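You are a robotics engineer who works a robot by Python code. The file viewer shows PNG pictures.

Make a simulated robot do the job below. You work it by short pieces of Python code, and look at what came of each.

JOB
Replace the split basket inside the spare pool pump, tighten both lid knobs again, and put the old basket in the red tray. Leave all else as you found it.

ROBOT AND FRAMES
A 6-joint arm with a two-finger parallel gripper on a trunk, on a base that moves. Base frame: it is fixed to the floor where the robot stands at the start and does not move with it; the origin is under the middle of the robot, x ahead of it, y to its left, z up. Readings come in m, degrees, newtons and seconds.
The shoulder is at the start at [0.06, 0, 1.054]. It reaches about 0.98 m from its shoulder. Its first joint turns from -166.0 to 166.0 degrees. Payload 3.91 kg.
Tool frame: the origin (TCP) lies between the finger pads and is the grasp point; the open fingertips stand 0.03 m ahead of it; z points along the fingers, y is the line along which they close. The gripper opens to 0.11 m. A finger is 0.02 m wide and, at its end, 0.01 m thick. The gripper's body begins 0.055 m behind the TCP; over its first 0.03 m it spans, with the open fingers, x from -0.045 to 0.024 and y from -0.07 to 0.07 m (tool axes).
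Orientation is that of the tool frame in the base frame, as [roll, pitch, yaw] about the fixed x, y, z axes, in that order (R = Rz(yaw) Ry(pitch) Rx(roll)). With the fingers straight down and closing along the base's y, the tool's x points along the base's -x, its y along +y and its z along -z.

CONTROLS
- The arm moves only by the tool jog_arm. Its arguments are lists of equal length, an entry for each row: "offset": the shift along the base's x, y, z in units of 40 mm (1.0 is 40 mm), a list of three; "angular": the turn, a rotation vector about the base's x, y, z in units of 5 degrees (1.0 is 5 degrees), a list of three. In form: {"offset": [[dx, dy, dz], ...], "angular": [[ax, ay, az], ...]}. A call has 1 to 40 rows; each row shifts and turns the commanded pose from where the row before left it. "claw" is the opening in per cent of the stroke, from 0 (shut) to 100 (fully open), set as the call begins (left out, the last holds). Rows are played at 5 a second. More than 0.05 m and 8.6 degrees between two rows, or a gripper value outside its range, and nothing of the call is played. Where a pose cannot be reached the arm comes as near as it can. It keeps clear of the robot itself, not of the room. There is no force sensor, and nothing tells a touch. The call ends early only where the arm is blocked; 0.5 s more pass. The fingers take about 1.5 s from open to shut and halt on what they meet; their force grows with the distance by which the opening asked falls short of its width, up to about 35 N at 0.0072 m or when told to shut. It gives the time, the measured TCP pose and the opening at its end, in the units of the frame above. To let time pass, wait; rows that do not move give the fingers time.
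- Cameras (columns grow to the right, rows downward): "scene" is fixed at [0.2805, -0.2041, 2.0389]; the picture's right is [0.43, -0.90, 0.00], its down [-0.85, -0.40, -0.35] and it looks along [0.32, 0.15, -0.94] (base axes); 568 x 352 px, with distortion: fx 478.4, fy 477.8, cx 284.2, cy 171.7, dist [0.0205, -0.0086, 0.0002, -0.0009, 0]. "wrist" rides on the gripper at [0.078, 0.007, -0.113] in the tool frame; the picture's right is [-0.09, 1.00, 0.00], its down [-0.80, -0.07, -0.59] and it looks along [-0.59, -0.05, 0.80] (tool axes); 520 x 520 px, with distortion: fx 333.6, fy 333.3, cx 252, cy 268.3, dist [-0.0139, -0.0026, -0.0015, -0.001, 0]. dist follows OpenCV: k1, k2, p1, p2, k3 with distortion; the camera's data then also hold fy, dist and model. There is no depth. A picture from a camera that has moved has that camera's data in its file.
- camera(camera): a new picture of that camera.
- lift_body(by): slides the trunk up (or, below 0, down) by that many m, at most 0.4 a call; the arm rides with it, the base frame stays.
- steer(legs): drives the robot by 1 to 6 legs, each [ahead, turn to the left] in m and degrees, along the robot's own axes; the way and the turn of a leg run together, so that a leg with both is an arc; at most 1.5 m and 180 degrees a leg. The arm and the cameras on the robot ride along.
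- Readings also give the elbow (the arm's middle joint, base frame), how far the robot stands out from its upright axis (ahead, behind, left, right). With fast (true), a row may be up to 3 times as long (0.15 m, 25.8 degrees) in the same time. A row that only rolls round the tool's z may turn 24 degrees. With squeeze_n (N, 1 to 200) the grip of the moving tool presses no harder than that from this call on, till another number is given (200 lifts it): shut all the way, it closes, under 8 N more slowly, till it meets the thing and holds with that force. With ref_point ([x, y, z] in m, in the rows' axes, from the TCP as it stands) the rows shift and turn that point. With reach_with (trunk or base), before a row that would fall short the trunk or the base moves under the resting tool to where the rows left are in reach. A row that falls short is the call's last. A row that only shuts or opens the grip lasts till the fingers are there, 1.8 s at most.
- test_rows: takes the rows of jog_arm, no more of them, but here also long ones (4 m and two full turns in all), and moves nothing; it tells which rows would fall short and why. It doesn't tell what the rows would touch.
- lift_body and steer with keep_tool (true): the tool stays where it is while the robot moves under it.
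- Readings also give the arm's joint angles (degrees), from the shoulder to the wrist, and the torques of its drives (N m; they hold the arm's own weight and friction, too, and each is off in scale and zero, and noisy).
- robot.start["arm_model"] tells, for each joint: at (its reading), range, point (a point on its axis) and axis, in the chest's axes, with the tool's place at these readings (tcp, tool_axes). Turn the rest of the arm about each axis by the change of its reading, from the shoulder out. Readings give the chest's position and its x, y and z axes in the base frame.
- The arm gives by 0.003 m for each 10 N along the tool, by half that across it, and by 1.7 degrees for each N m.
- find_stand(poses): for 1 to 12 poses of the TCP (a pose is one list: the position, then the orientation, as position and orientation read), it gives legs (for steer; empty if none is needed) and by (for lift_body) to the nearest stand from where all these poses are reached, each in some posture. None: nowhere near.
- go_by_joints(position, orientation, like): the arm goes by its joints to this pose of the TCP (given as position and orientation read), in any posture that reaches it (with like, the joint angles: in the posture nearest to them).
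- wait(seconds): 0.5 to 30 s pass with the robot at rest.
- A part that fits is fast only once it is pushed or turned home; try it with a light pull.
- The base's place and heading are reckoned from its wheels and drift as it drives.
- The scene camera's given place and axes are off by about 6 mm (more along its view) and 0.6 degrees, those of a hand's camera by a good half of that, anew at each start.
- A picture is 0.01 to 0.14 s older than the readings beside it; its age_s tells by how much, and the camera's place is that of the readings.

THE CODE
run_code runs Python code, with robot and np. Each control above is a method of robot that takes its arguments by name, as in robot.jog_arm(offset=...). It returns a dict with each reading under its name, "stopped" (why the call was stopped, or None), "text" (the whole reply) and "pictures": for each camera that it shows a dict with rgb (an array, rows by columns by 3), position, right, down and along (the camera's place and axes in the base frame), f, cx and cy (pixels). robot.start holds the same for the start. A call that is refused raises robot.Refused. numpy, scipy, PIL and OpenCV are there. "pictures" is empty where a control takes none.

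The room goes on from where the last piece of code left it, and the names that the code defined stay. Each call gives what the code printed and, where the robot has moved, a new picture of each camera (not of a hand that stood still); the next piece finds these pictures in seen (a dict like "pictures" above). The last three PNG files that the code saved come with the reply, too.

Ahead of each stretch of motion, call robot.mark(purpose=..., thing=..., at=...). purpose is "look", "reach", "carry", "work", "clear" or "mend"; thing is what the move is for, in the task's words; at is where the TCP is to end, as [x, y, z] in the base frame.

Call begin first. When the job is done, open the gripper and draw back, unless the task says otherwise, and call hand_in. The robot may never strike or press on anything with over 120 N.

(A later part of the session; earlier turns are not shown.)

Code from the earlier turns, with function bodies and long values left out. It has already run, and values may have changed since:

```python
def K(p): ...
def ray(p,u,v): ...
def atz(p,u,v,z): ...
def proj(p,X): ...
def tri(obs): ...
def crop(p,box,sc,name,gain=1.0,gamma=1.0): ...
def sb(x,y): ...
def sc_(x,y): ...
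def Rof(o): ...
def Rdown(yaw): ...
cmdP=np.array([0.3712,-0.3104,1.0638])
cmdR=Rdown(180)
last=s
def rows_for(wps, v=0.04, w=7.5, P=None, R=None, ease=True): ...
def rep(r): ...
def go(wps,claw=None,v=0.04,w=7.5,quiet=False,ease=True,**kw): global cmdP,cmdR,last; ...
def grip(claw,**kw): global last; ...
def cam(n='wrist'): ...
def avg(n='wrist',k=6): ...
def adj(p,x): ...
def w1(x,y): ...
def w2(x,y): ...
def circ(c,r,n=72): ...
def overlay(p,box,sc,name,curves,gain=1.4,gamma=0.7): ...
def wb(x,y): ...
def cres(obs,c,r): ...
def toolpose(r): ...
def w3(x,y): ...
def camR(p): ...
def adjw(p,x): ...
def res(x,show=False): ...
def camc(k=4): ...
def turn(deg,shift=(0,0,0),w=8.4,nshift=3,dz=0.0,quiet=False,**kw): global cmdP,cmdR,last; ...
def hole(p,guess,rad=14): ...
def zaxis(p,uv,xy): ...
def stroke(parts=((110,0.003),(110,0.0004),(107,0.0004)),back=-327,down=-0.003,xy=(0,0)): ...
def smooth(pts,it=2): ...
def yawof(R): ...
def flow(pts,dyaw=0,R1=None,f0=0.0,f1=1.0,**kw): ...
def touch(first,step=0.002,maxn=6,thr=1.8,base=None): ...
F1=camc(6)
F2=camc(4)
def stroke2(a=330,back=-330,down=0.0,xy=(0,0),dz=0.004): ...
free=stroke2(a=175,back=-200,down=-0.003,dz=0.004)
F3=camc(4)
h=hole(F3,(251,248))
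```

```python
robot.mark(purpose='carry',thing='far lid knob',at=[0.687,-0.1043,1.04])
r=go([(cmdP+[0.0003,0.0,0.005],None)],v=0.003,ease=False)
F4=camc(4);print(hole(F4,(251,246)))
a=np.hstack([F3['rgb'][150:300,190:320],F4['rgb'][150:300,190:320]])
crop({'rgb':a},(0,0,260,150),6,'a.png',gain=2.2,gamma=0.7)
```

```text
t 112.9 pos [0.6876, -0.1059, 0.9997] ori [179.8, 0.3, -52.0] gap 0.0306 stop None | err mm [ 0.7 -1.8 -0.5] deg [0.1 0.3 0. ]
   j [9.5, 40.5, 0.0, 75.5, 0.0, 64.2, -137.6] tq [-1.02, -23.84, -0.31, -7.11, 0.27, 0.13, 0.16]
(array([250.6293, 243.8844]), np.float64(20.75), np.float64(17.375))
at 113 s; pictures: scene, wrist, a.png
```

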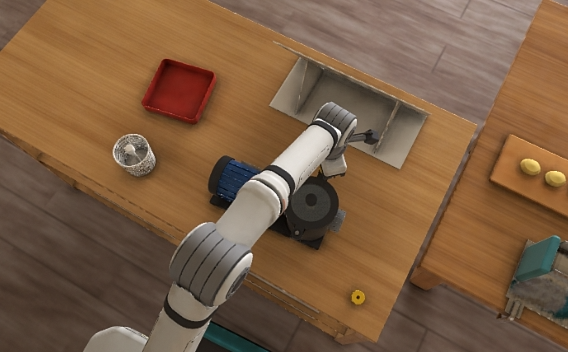

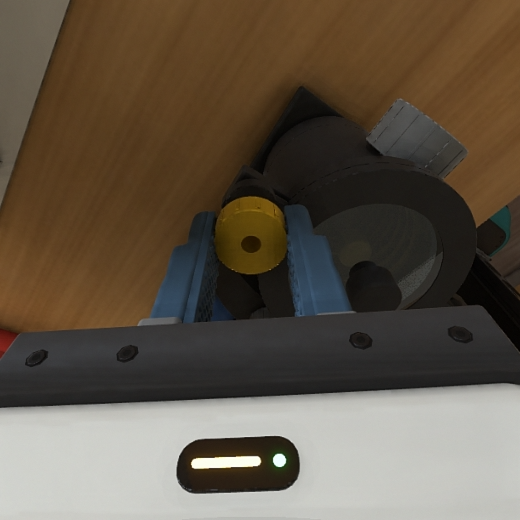

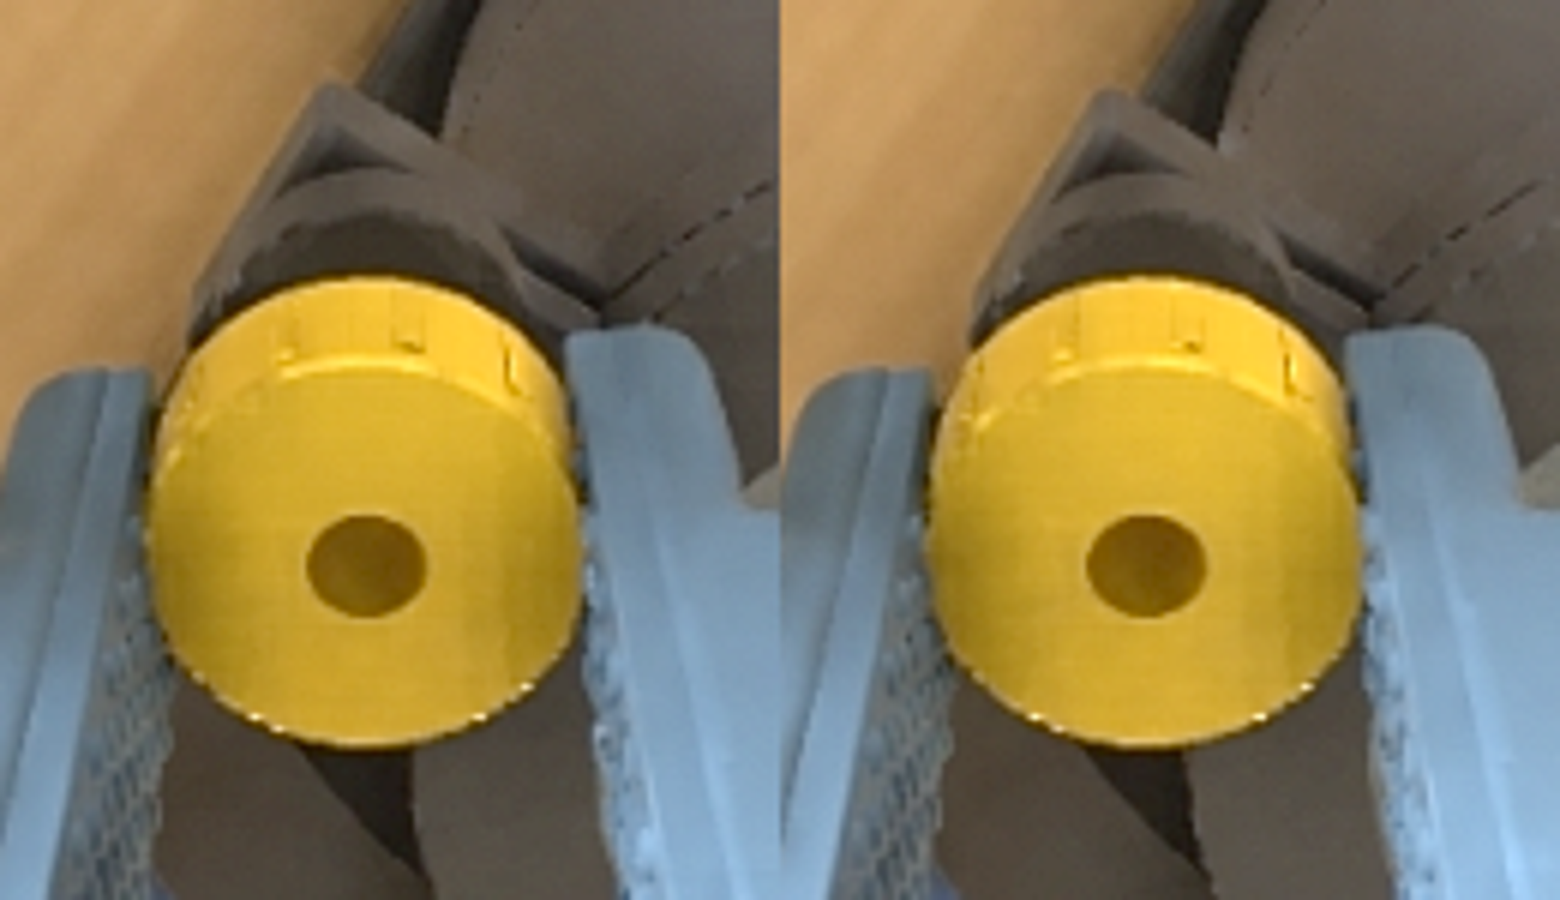

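```python
robot.mark(purpose='carry',thing='far lid knob',at=[0.545,-0.315,0.817])
r=go([(cmdP+[0,0,0.035],None)],v=0.02,quiet=True,ease=False)
F5=camc(4);crop(F5,(170,110,340,290),6,'a.png',gain=1.8,gamma=0.7)
r=flow([[0.675,-0.15,1.055],[0.545,-0.315,1.05],[0.545,-0.315,0.824]],dyaw=-90-yawof(cmdR))
touch(0.007)
```

```text
t 116.6 pos [0.5475, -0.3146, 0.8245] ori [180.0, -0.1, -90.0] gap 0.0306 stop None | err mm [2.5 0.4 0.5] deg [-0.1 -0.  -0. ]
   j [33.0, 47.6, 0.0, 94.1, -0.3, 38.4, -122.7] tq [-0.92, -24.03, -0.37, -4.95, 0.27, 0.11, 0.12]
t 117.3 pos [0.5472, -0.3163, 0.8175] ori [180.0, -0.1, -90.0] gap 0.0306 stop None | err mm [ 2.2 -1.3  0.5] deg [-0.1 -0.  -0. ]
   j [33.0, 48.3, 0.0, 94.0, -0.3, 37.8, -122.8] tq [-1.39, -24.02, -0.46, -4.71, 0.29, 0.11, 0.18]
t 117.6 pos [0.5473, -0.3163, 0.8174] ori [180.0, -0.1, -90.0] gap 0.0306 stop None | err mm [ 2.3 -1.3  2.4] deg [-0.1 -0.  -0. ]
   j [33.0, 48.3, 0.0, 93.9, -0.3, 37.7, -122.8] tq [-1.37, -21.56, -0.49, -4.6, 0.22, -0.04, 0.19]
t 118.0 pos [0.5473, -0.3163, 0.8173] ori [-179.9, -0.2, -90.0] gap 0.0306 stop None | err mm [ 2.3 -1.3  4.3] deg [-0.2 -0.1  0. ]
   j [33.0, 48.4, 0.0, 93.9, -0.3, 37.6, -122.7] tq [-1.25, -18.95, -0.46, -3.86, 0.23, -0.18, 0.17]
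touch [-0.33  5.08 -0.09  1.09 -0.04 -0.29  0.05]
at 118 s; pictures: scene, wrist, a.png
```

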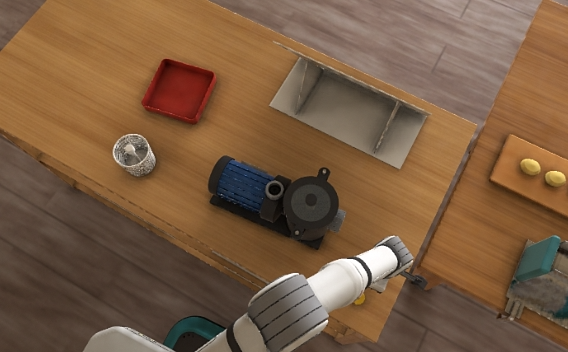

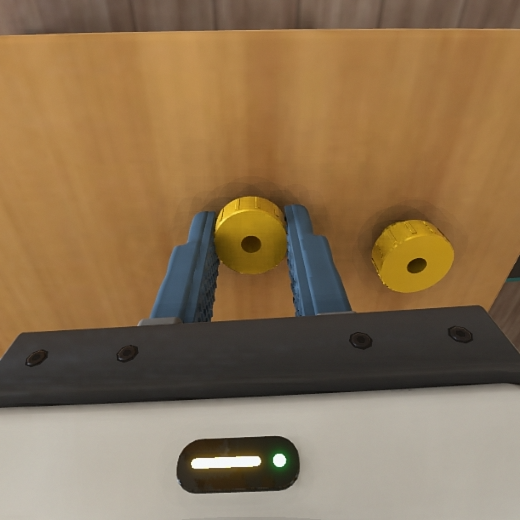

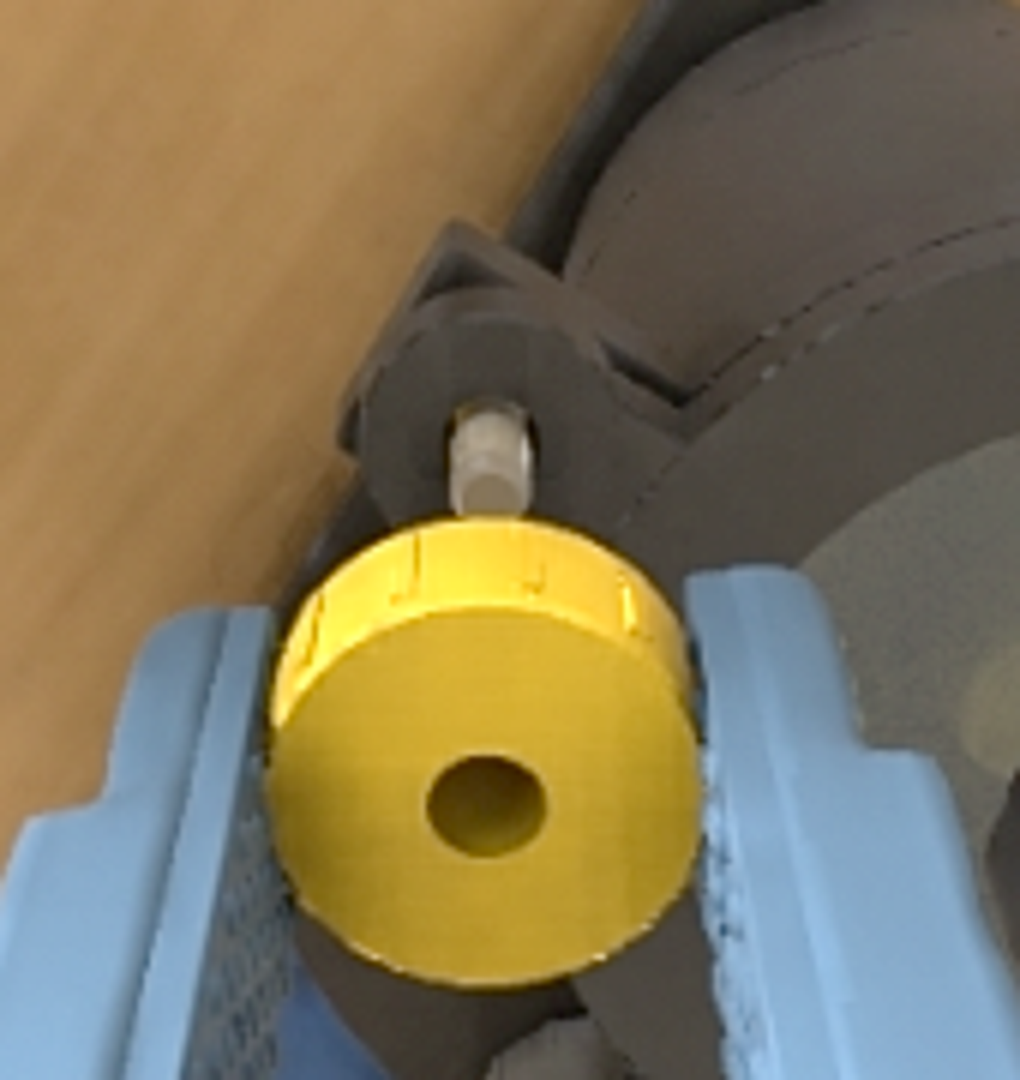

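```python
farT=np.array(last['position'])
robot.mark(purpose='clear',thing='far lid knob',at=[0.545,-0.315,0.86])
grip(44)
robot.mark(purpose='reach',thing='pump lid',at=[0.605,-0.1058,0.986])
r=flow([[0.545,-0.315,1.055],[0.605,-0.1058,1.055],[0.605,-0.1058,1.012]],dyaw=1.0)
L1=camc(6)
SN=np.array([0.5230,-0.1073]);SF=np.array([0.6871,-0.1043]);PC=(SN+SF)/2
overlay(L1,(60,40,460,320),4,'a.png',[circ(np.r_[PC,0.948],0.065),circ(np.r_[PC,0.976],0.013),circ(np.r_[SN,0.948],0.005,16),circ(np.r_[SF,0.948],0.005,16),circ(np.r_[SN,0.960],0.003,16),circ(np.r_[SF,0.960],0.003,16)],gain=1.8)
```

```text
t 118.8 pos [0.5464, -0.3148, 0.813] ori [180.0, -0.2, -90.0] gap 0.0483 stop None | err mm [1.4 0.2 0. ] deg [-0.2 -0.  -0. ]
   j [32.9, 48.6, 0.0, 94.0, -0.4, 37.3, -122.6] tq [-1.01, -24.0, -0.35, -4.8, 0.41, 0.17, 0.12]
t 122.0 pos [0.6053, -0.1073, 1.0113] ori [179.8, 0.1, -89.1] gap 0.0483 stop None | err mm [ 0.3 -1.5 -0.7] deg [ 0.1  0.2 -0.1]
   j [11.1, 28.9, 0.0, 94.1, 0.0, 57.2, -102.0] tq [-1.47, -19.39, -0.47, -6.7, 0.24, 0.27, 0.14]
at 122 s; pictures: scene, wrist, a.png
```

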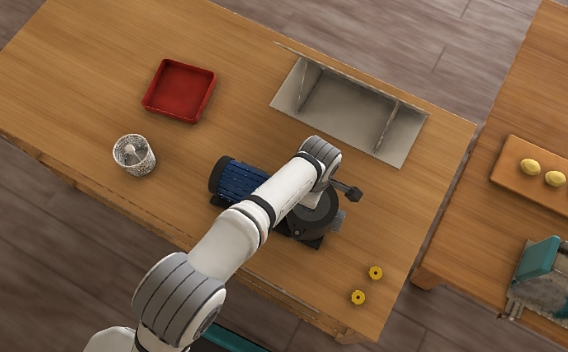

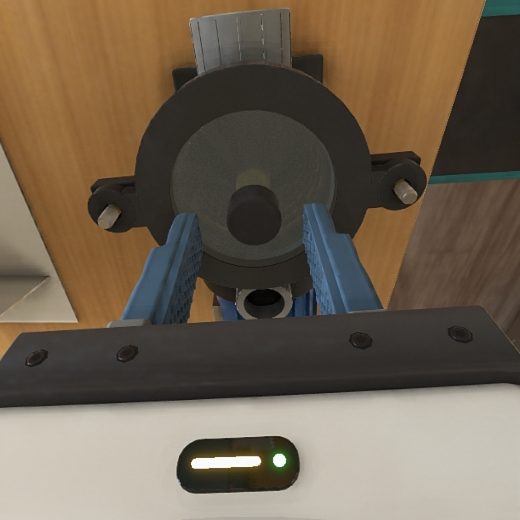

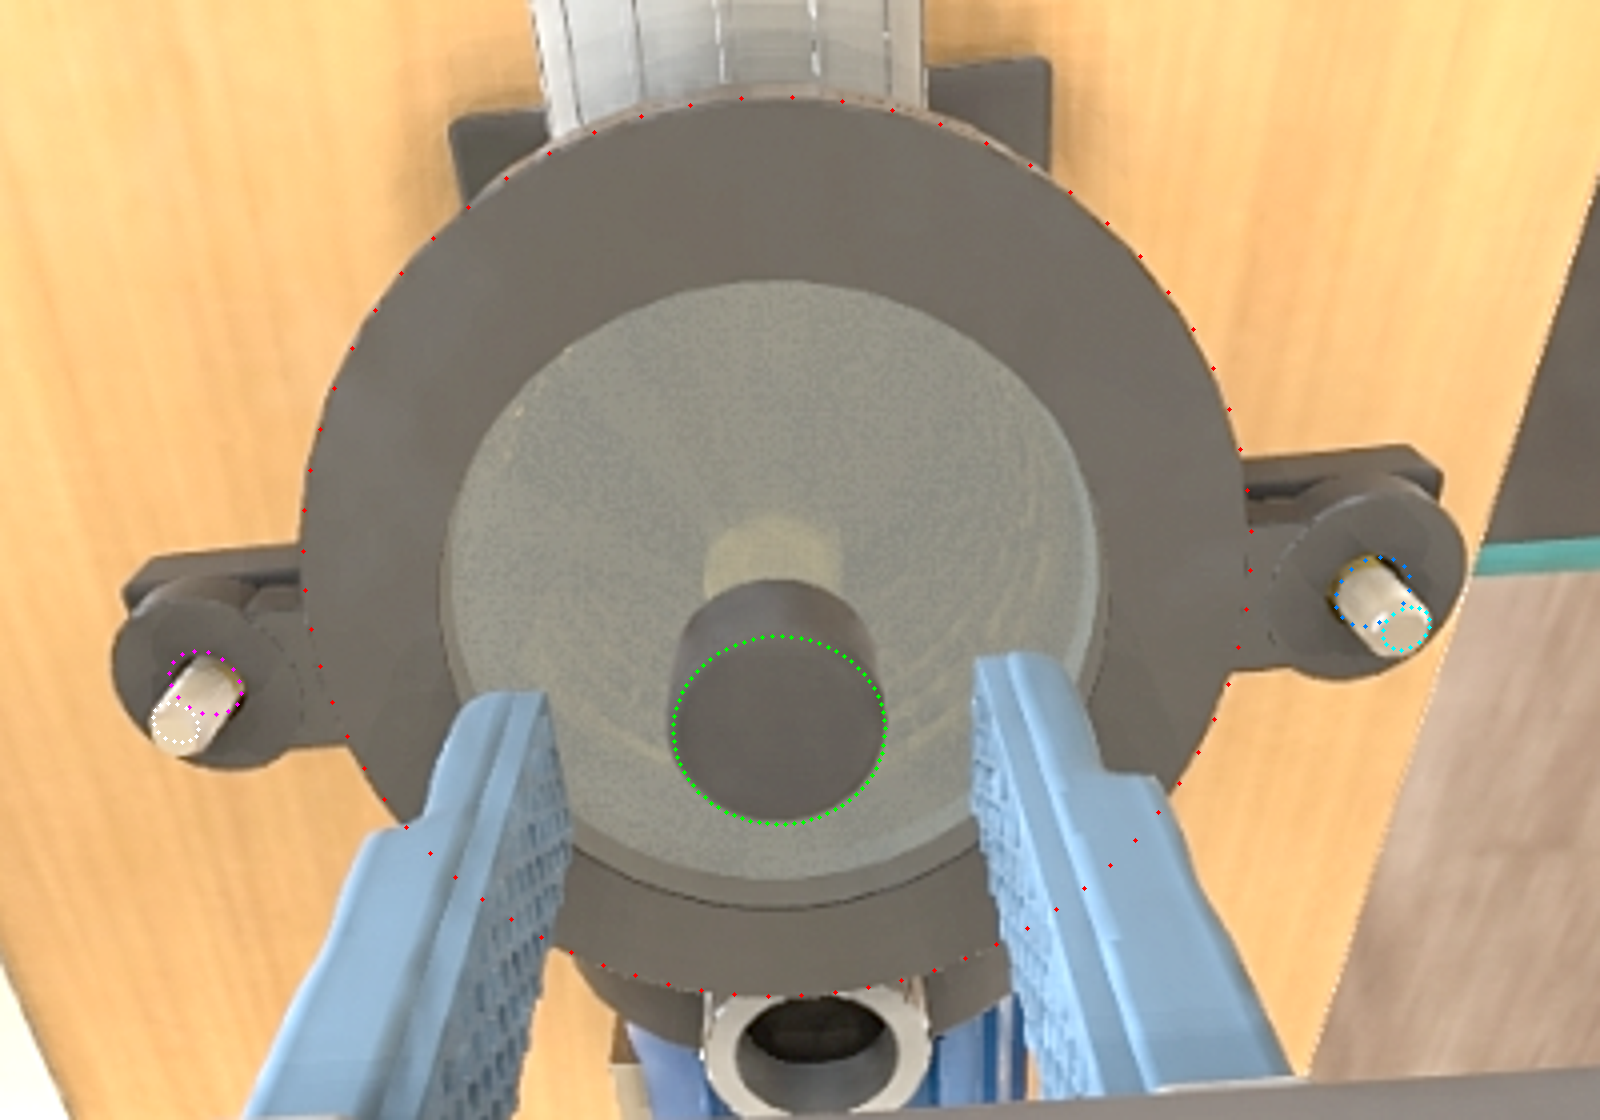

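```python
r=go([([0.605,-0.1052,0.986],None)],v=0.013)
grip(0)
lidSeat=(cmdP.copy(),cmdR,dict(last));L2=camc(6)
robot.mark(purpose='carry',thing='pump lid',at=[0.605,-0.105,1.04])
r=go([(cmdP+[0,0,0.008],None)],v=0.003,ease=False)
L3=camc(4)
a=np.vstack([L2['rgb'][130:290,50:470],L3['rgb'][130:290,50:470]])
crop({'rgb':a},(0,0,420,320),4,'a.png',gain=1.8,gamma=0.7)
```

```text
t 123.2 pos [0.6068, -0.1057, 0.9855] ori [179.8, 0.1, -89.1] gap 0.0483 stop None | err mm [ 1.8 -0.5 -0.5] deg [ 0.1  0.2 -0.1]
   j [11.0, 30.6, 0.0, 95.6, 0.0, 54.0, -101.9] tq [-1.31, -20.55, -0.29, -6.16, 0.32, 0.24, 0.17]
t 124.5 pos [0.6063, -0.1062, 0.9854] ori [179.8, 0.1, -89.1] gap 0.0267 stop None | err mm [ 1.3 -1.  -0.6] deg [ 0.1  0.2 -0.1]
   j [11.1, 30.5, 0.0, 95.7, 0.0, 53.9, -102.0] tq [-1.07, -21.07, -0.33, -6.9, 0.33, 0.22, 0.15]
t 125.7 pos [0.6052, -0.1075, 0.9957] ori [179.8, 0.1, -89.1] gap 0.0268 stop None | err mm [ 0.2 -2.3  1.7] deg [ 0.1  0.2 -0.1]
   j [11.0, 29.9, 0.0, 95.0, 0.0, 55.2, -102.0] tq [-1.28, -19.47, -0.52, -6.53, 0.33, 0.25, 0.13]
at 126 s; pictures: scene, wrist, a.png
```

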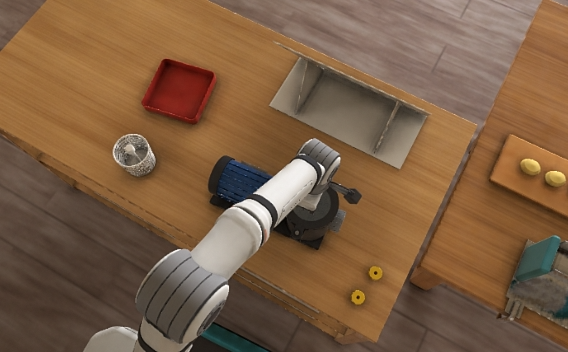

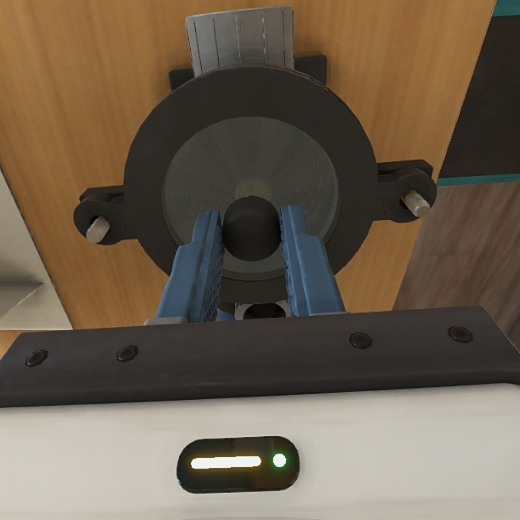

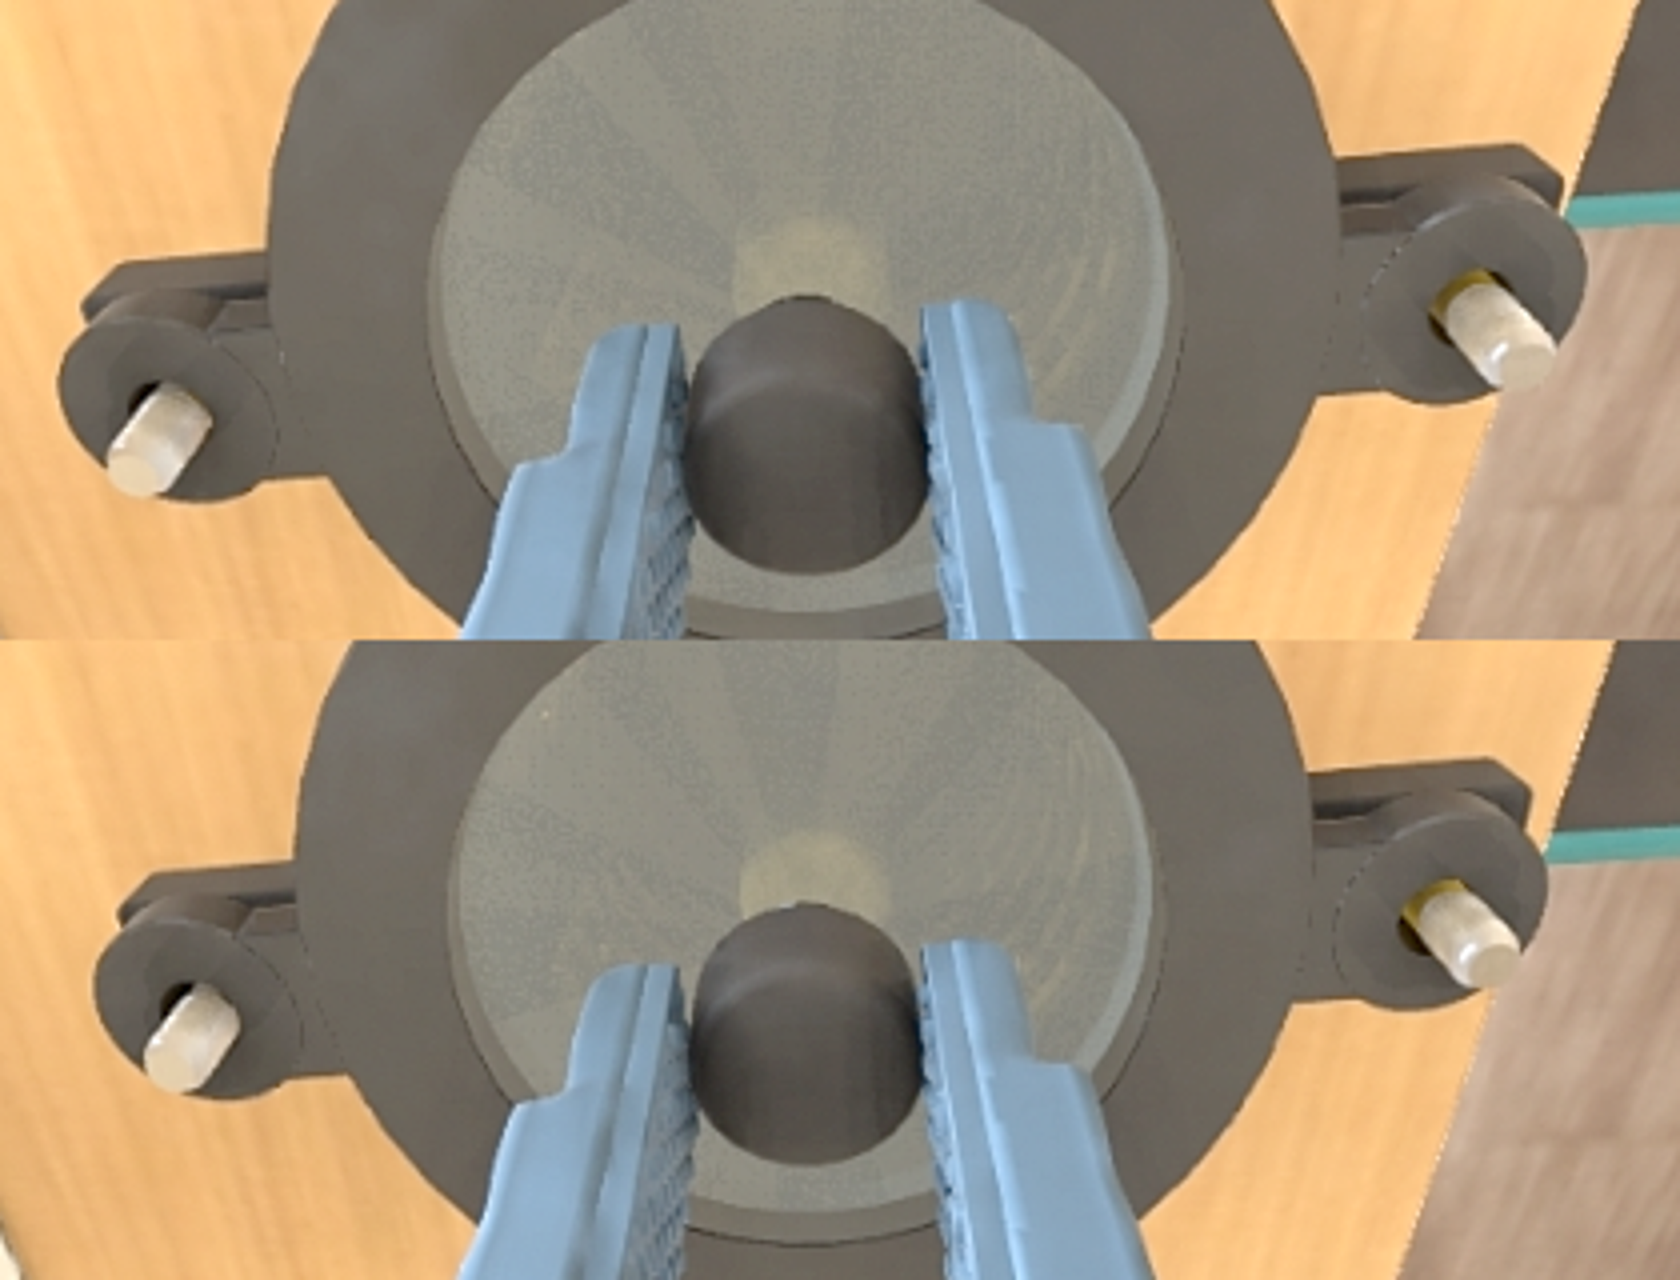

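```python
L4=camc(6)
a=np.hstack([L2['rgb'][175:305,190:320],L4['rgb'][175:305,190:320]])
crop({'rgb':a},(0,0,260,130),7,'a.png',gain=2.2,gamma=0.7)
crop(F1,(200,250,320,330),10,'b.png',gain=3,gamma=0.7)
print(lidSeat[2]['text']);print(last['text'])
print(robot.camera(camera='wrist')['text'])
```

```text
clock: 124.5
position: [0.6063, -0.1062, 0.9854]
orientation: [179.8, 0.1, -89.1]
finger_gap: 0.0267
joint angles: [11.1, 30.5, 0.0, 95.7, 0.0, 53.9, -102.0]
joint torques: [-1.07, -21.07, -0.33, -6.9, 0.33, 0.22, 0.15]
elbow: [0.2917, -0.044, 1.3772]
joints allow a turn about the tool's z of: [270.0, -70.0]
trunk travel left (down, up): [-0.479, 0.131]
robot x, y, heading: [0.001, 0.0008, 0.3]
stands out: [0.663, 0.26, 0.263, 0.263]
chest position: [-0.0004, -0.0003, 1.0535]
chest axes: [[1.0, 0.0, -0.0003], [0.0, 1.0, 0.0], [0.0003, 0.0, 1.0]]
clock: 125.7
position: [0.6052, -0.1075, 0.9957]
orientation: [179.8, 0.1, -89.1]
finger_gap: 0.0268
joint angles: [11.0, 29.9, 0.0, 95.0, 0.0, 55.2, -102.0]
joint torques: [-1.28, -19.47, -0.52, -6.53, 0.33, 0.25, 0.13]
elbow: [0.2895, -0.0457, 1.3825]
joints allow a turn about the tool's z of: [270.0, -70.0]
trunk travel left (down, up): [-0.479, 0.131]
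robot x, y, heading: [0.001, 0.0008, 0.3]
stands out: [0.663, 0.26, 0.263, 0.263]
chest position: [-0.0006, -0.0003, 1.0535]
chest axes: [[1.0, 0.0, -0.0001], [0.0, 1.0, 0.0], [0.0001, 0.0, 1.0]]
taken
at 126 s; pictures: a.png, b.png
```

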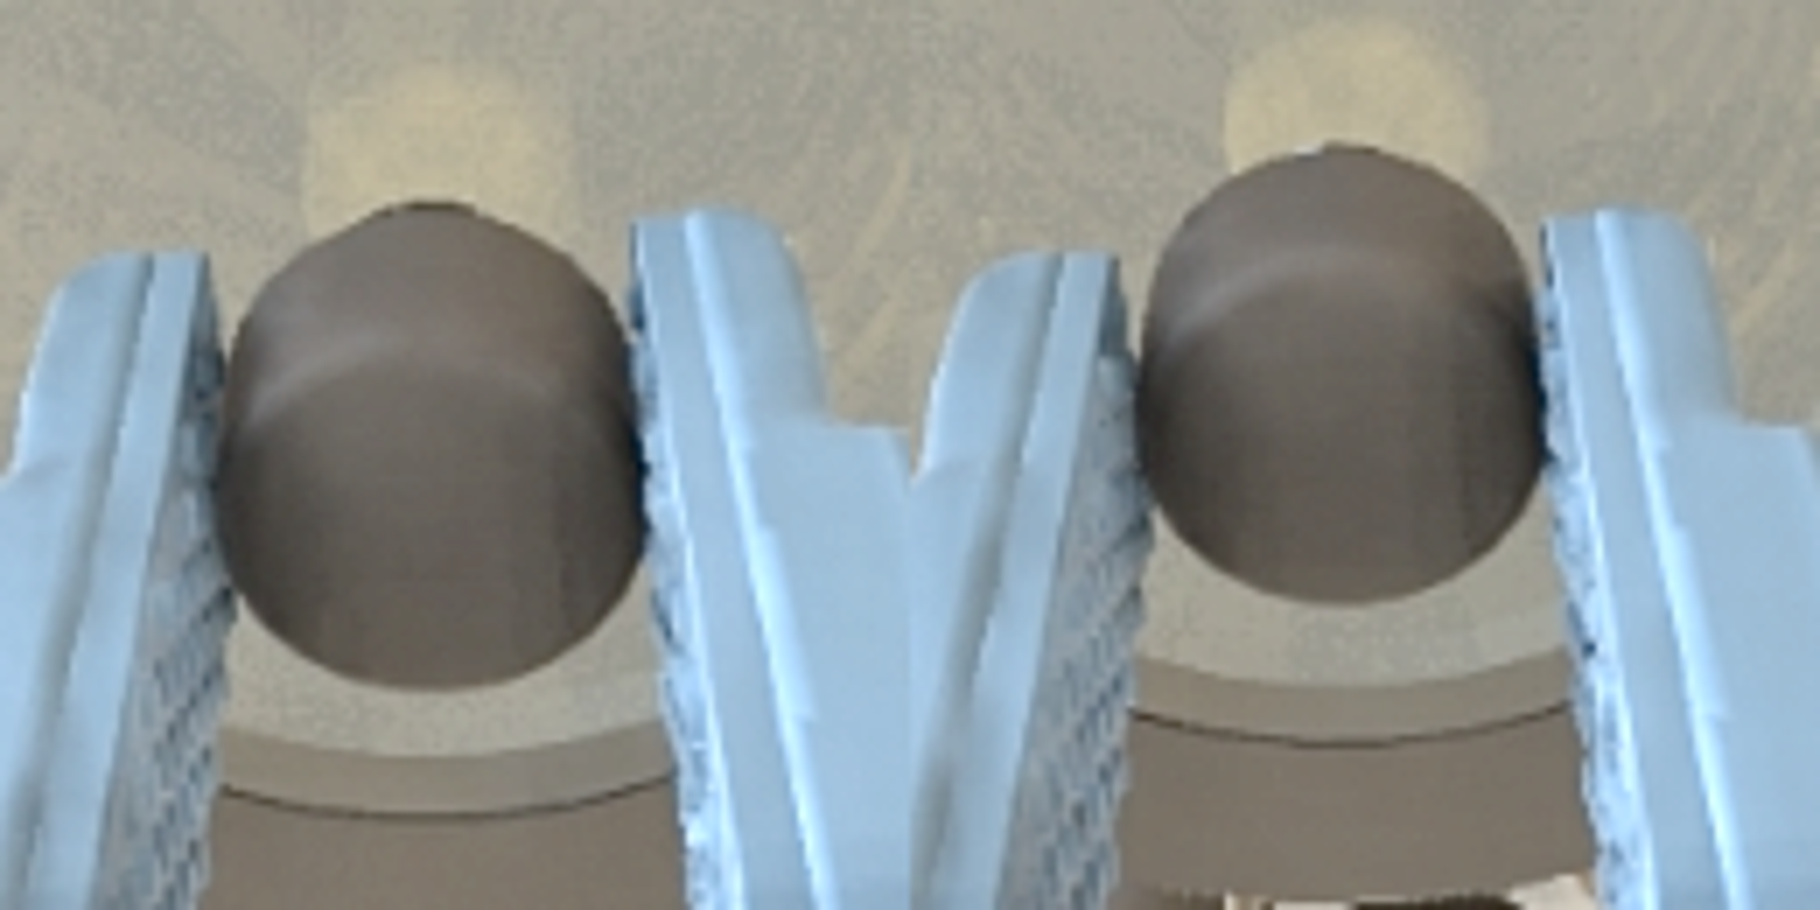

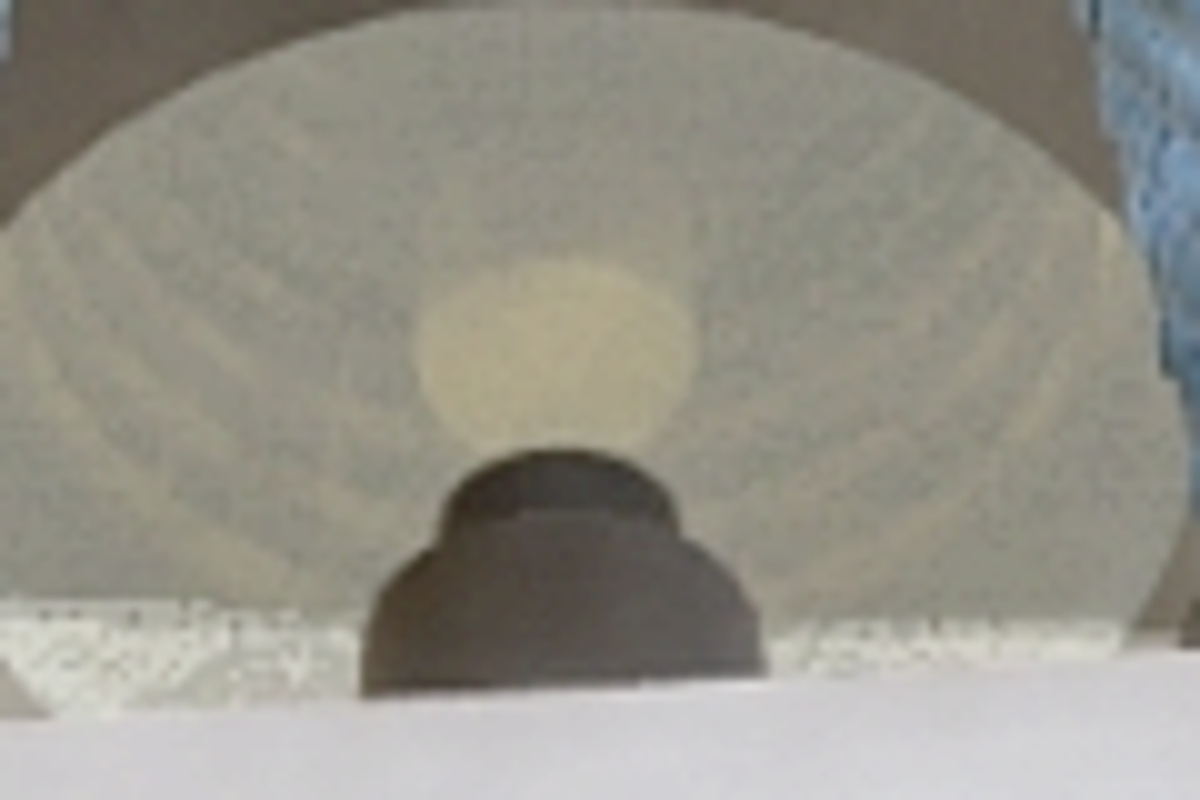

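```python
robot.mark(purpose='mend',thing='pump lid',at=[0.605,-0.105,0.994])
r=grip(0,squeeze_n=200)
print(r['text'])
```

```text
t 125.9 pos [0.6052, -0.1075, 0.9957] ori [179.8, 0.1, -89.1] gap 0.0267 stop None | err mm [ 0.2 -2.3  1.7] deg [ 0.1  0.2 -0.1]
   j [11.0, 29.9, 0.0, 95.0, 0.0, 55.2, -102.0] tq [-1.05, -19.89, -0.33, -6.1, 0.37, 0.06, 0.13]
clock: 125.9
position: [0.6052, -0.1075, 0.9957]
orientation: [179.8, 0.1, -89.1]
finger_gap: 0.0267
joint angles: [11.0, 29.9, 0.0, 95.0, 0.0, 55.2, -102.0]
joint torques: [-1.05, -19.89, -0.33, -6.1, 0.37, 0.06, 0.13]
elbow: [0.2895, -0.0457, 1.3825]
joints allow a turn about the tool's z of: [270.0, -70.0]
trunk travel left (down, up): [-0.479, 0.131]
robot x, y, heading: [0.001, 0.0008, 0.3]
stands out: [0.663, 0.26, 0.263, 0.263]
chest position: [-0.0006, -0.0003, 1.0535]
chest axes: [[1.0, 0.0, -0.0001], [0.0, 1.0, 0.0], [0.0001, 0.0, 1.0]]
at 126 s; pictures: scene, wrist
```

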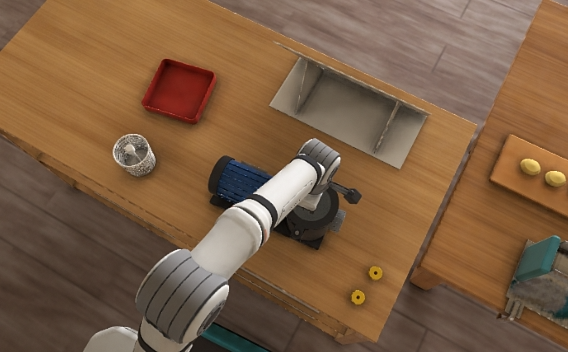

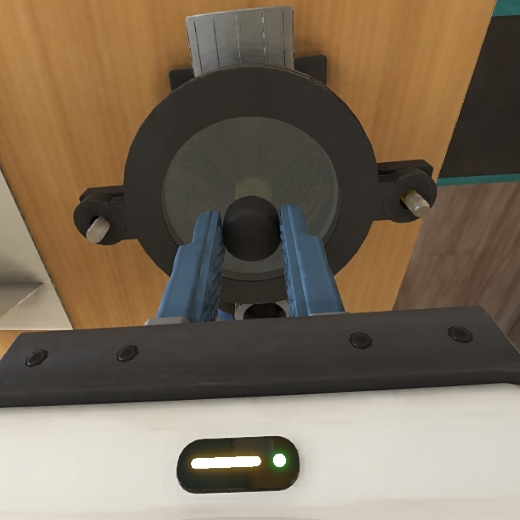

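```python
robot.mark(purpose='mend',thing='pump lid',at=[0.605,-0.1055,0.984])
grip(36)
r=go([([0.6046,-0.1045,0.984],None)],v=0.008)
r=grip(0)
L2=camc(6);crop(L2,(190,175,320,305),7,'a.png',gain=2.2,gamma=0.7)
```

```text
t 126.7 pos [0.6072, -0.1058, 0.9937] ori [179.8, 0.1, -89.1] gap 0.0397 stop None | err mm [ 2.2 -0.6 -0.3] deg [ 0.1  0.2 -0.1]
   j [11.0, 30.0, 0.0, 95.1, 0.0, 55.1, -102.0] tq [-1.2, -20.61, -0.43, -6.33, 0.34, 0.15, 0.15]
t 127.5 pos [0.6057, -0.1071, 0.9855] ori [179.8, 0.1, -89.1] gap 0.0397 stop None | err mm [ 1.1 -2.6  1.5] deg [ 0.1  0.2 -0.1]
   j [11.0, 30.6, 0.0, 95.8, 0.0, 53.8, -101.9] tq [-1.61, -19.7, -0.27, -6.61, 0.35, 0.1, 0.19]
t 128.3 pos [0.606, -0.107, 0.9851] ori [179.8, 0.1, -89.1] gap 0.0267 stop None | err mm [ 1.4 -2.5  1.1] deg [ 0.1  0.2 -0.1]
   j [11.0, 30.6, 0.0, 95.8, 0.0, 53.8, -101.9] tq [-1.18, -20.45, -0.4, -5.83, 0.26, 0.04, 0.18]
at 128 s; pictures: scene, wrist, a.png
```

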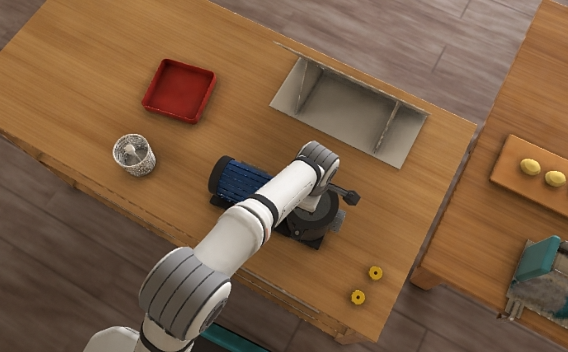

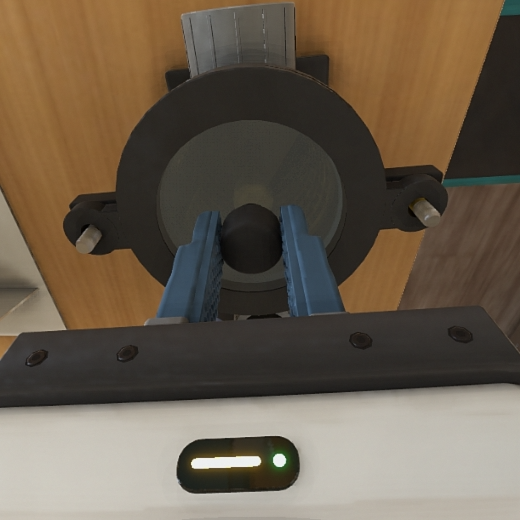

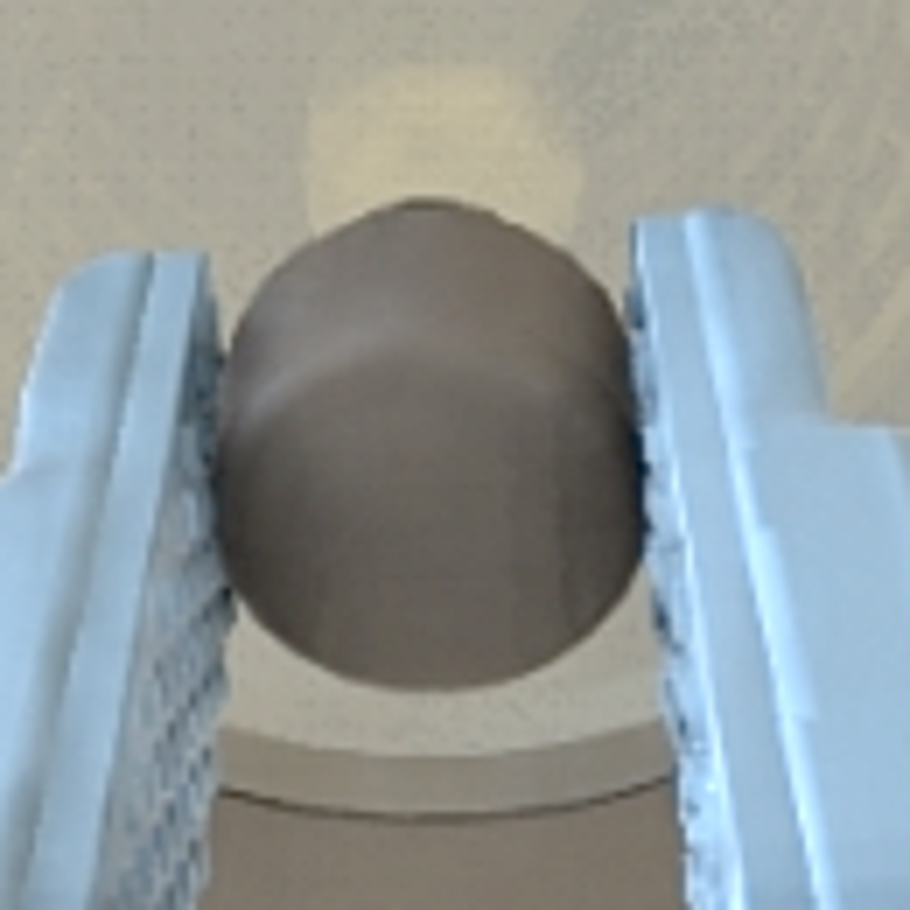

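```python
lidSeat=(cmdP.copy(),cmdR,dict(last))
robot.mark(purpose='carry',thing='pump lid',at=[0.605,-0.105,1.04])
r=go([(cmdP+[0,0,0.004],None)],v=0.002,ease=False)
L3=camc(4)
a=np.vstack([L2['rgb'][130:290,50:470],L3['rgb'][130:290,50:470]])
crop({'rgb':a},(0,0,420,320),4,'a.png',gain=1.8,gamma=0.7)
```

```text
t 129.1 pos [0.6058, -0.1061, 0.9893] ori [179.8, 0.1, -89.1] gap 0.0267 stop None | err mm [ 1.2 -1.6  1.3] deg [ 0.1  0.2 -0.1]
   j [11.0, 30.3, 0.0, 95.6, 0.0, 54.3, -101.9] tq [-0.97, -21.09, -0.3, -7.11, 0.38, 0.24, 0.13]
at 129 s; pictures: scene, wrist, a.png
```

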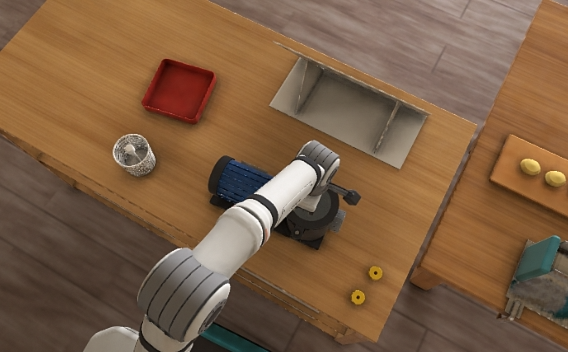

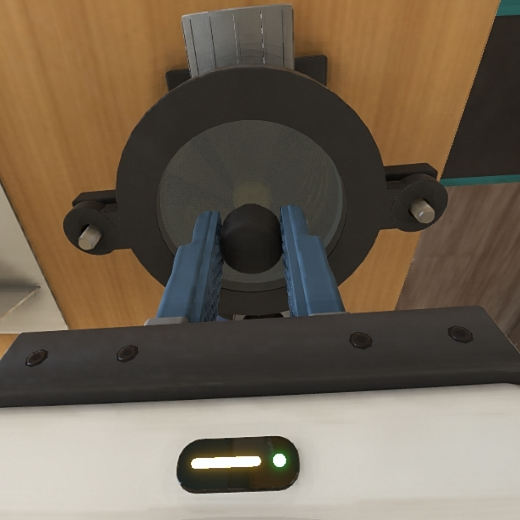

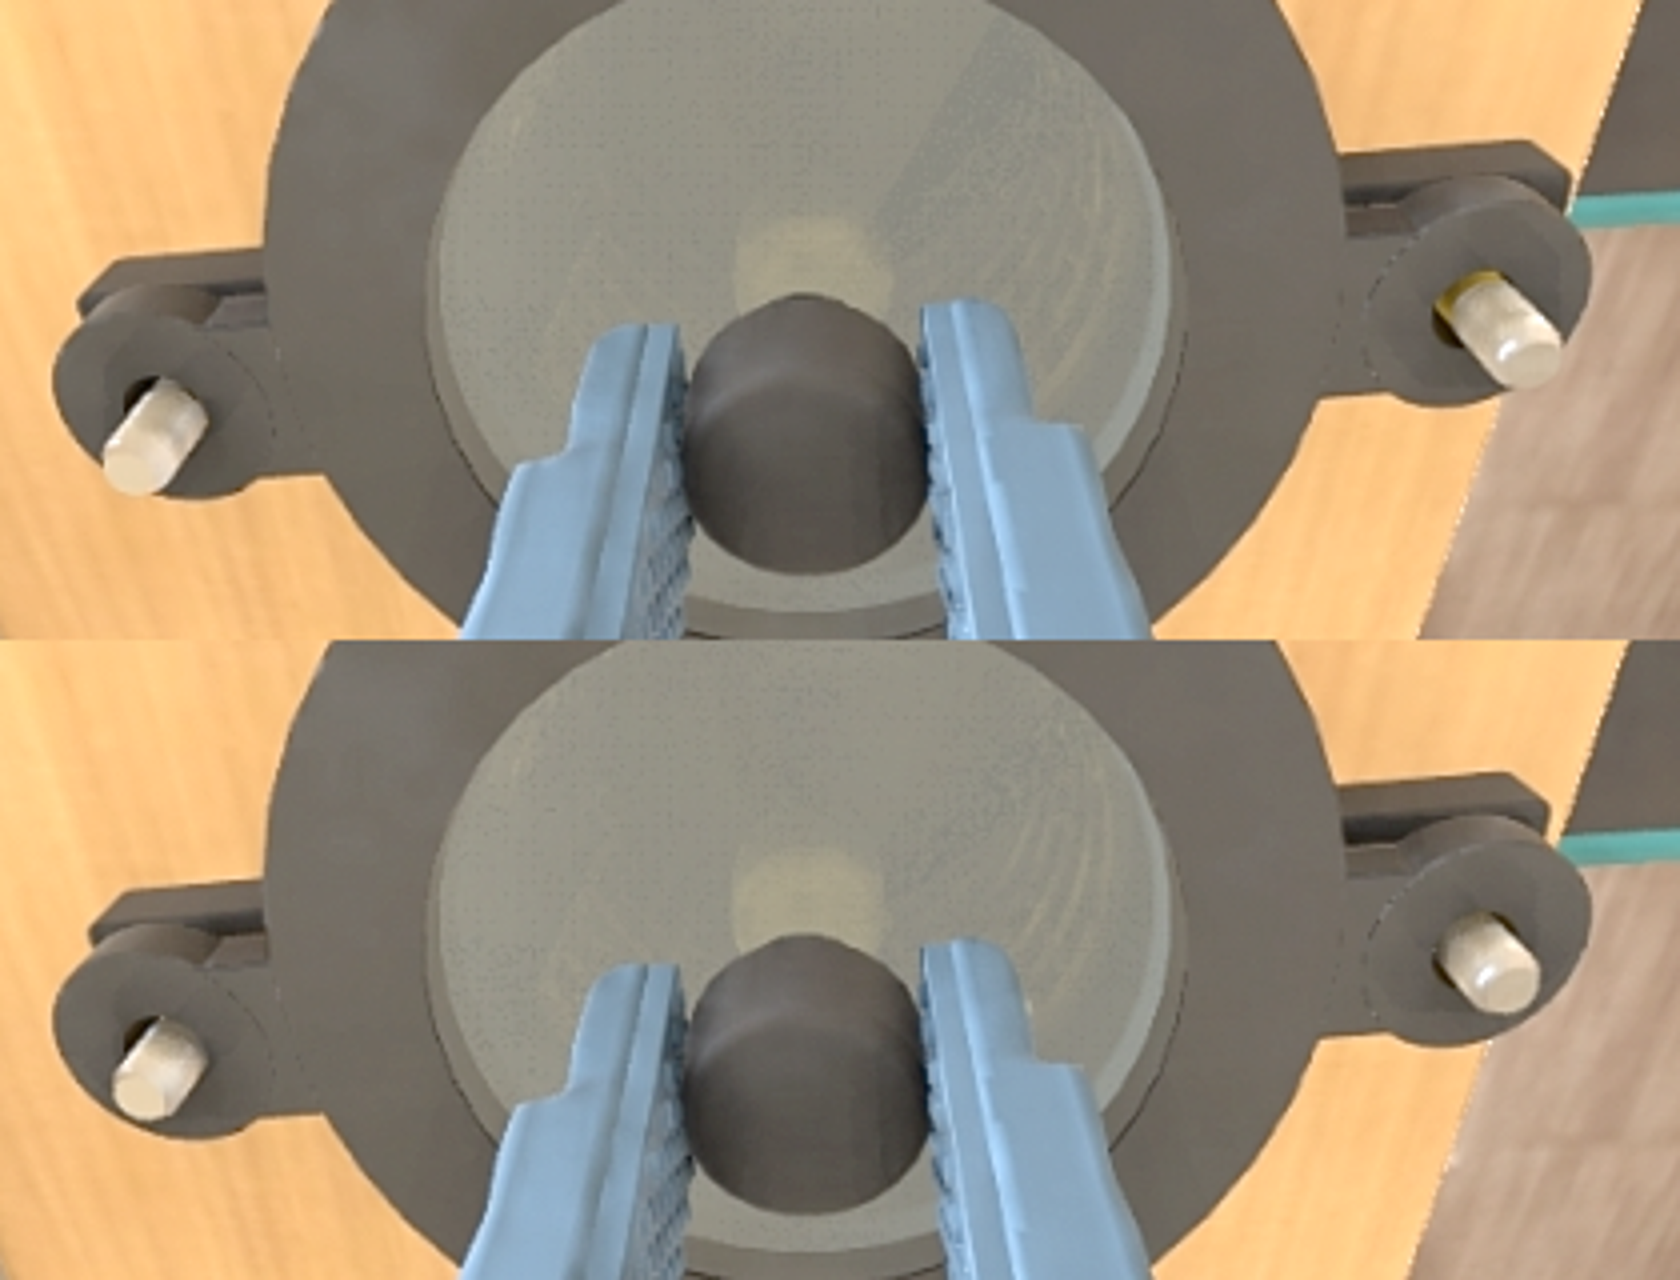

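```python
r=go([(cmdP+[0,0,0.016],None),(cmdP+[0,0,0.040],None)],v=0.006)
L5=camc(4)
a=np.vstack([L2['rgb'][130:290,50:470],L5['rgb'][130:290,50:470]])
crop({'rgb':a},(0,0,420,320),4,'a.png',gain=1.8,gamma=0.7)
```

```text
t 131.0 pos [0.6058, -0.105, 1.0285] ori [179.8, 0.1, -89.1] gap 0.0267 stop None | err mm [ 1.2 -0.5  0.5] deg [ 0.1  0.2 -0.1]
   j [11.0, 27.7, 0.0, 93.1, 0.0, 59.4, -101.9] tq [-1.3, -20.7, -0.43, -7.54, 0.32, 0.25, 0.17]
at 131 s; pictures: scene, wrist, a.png
```

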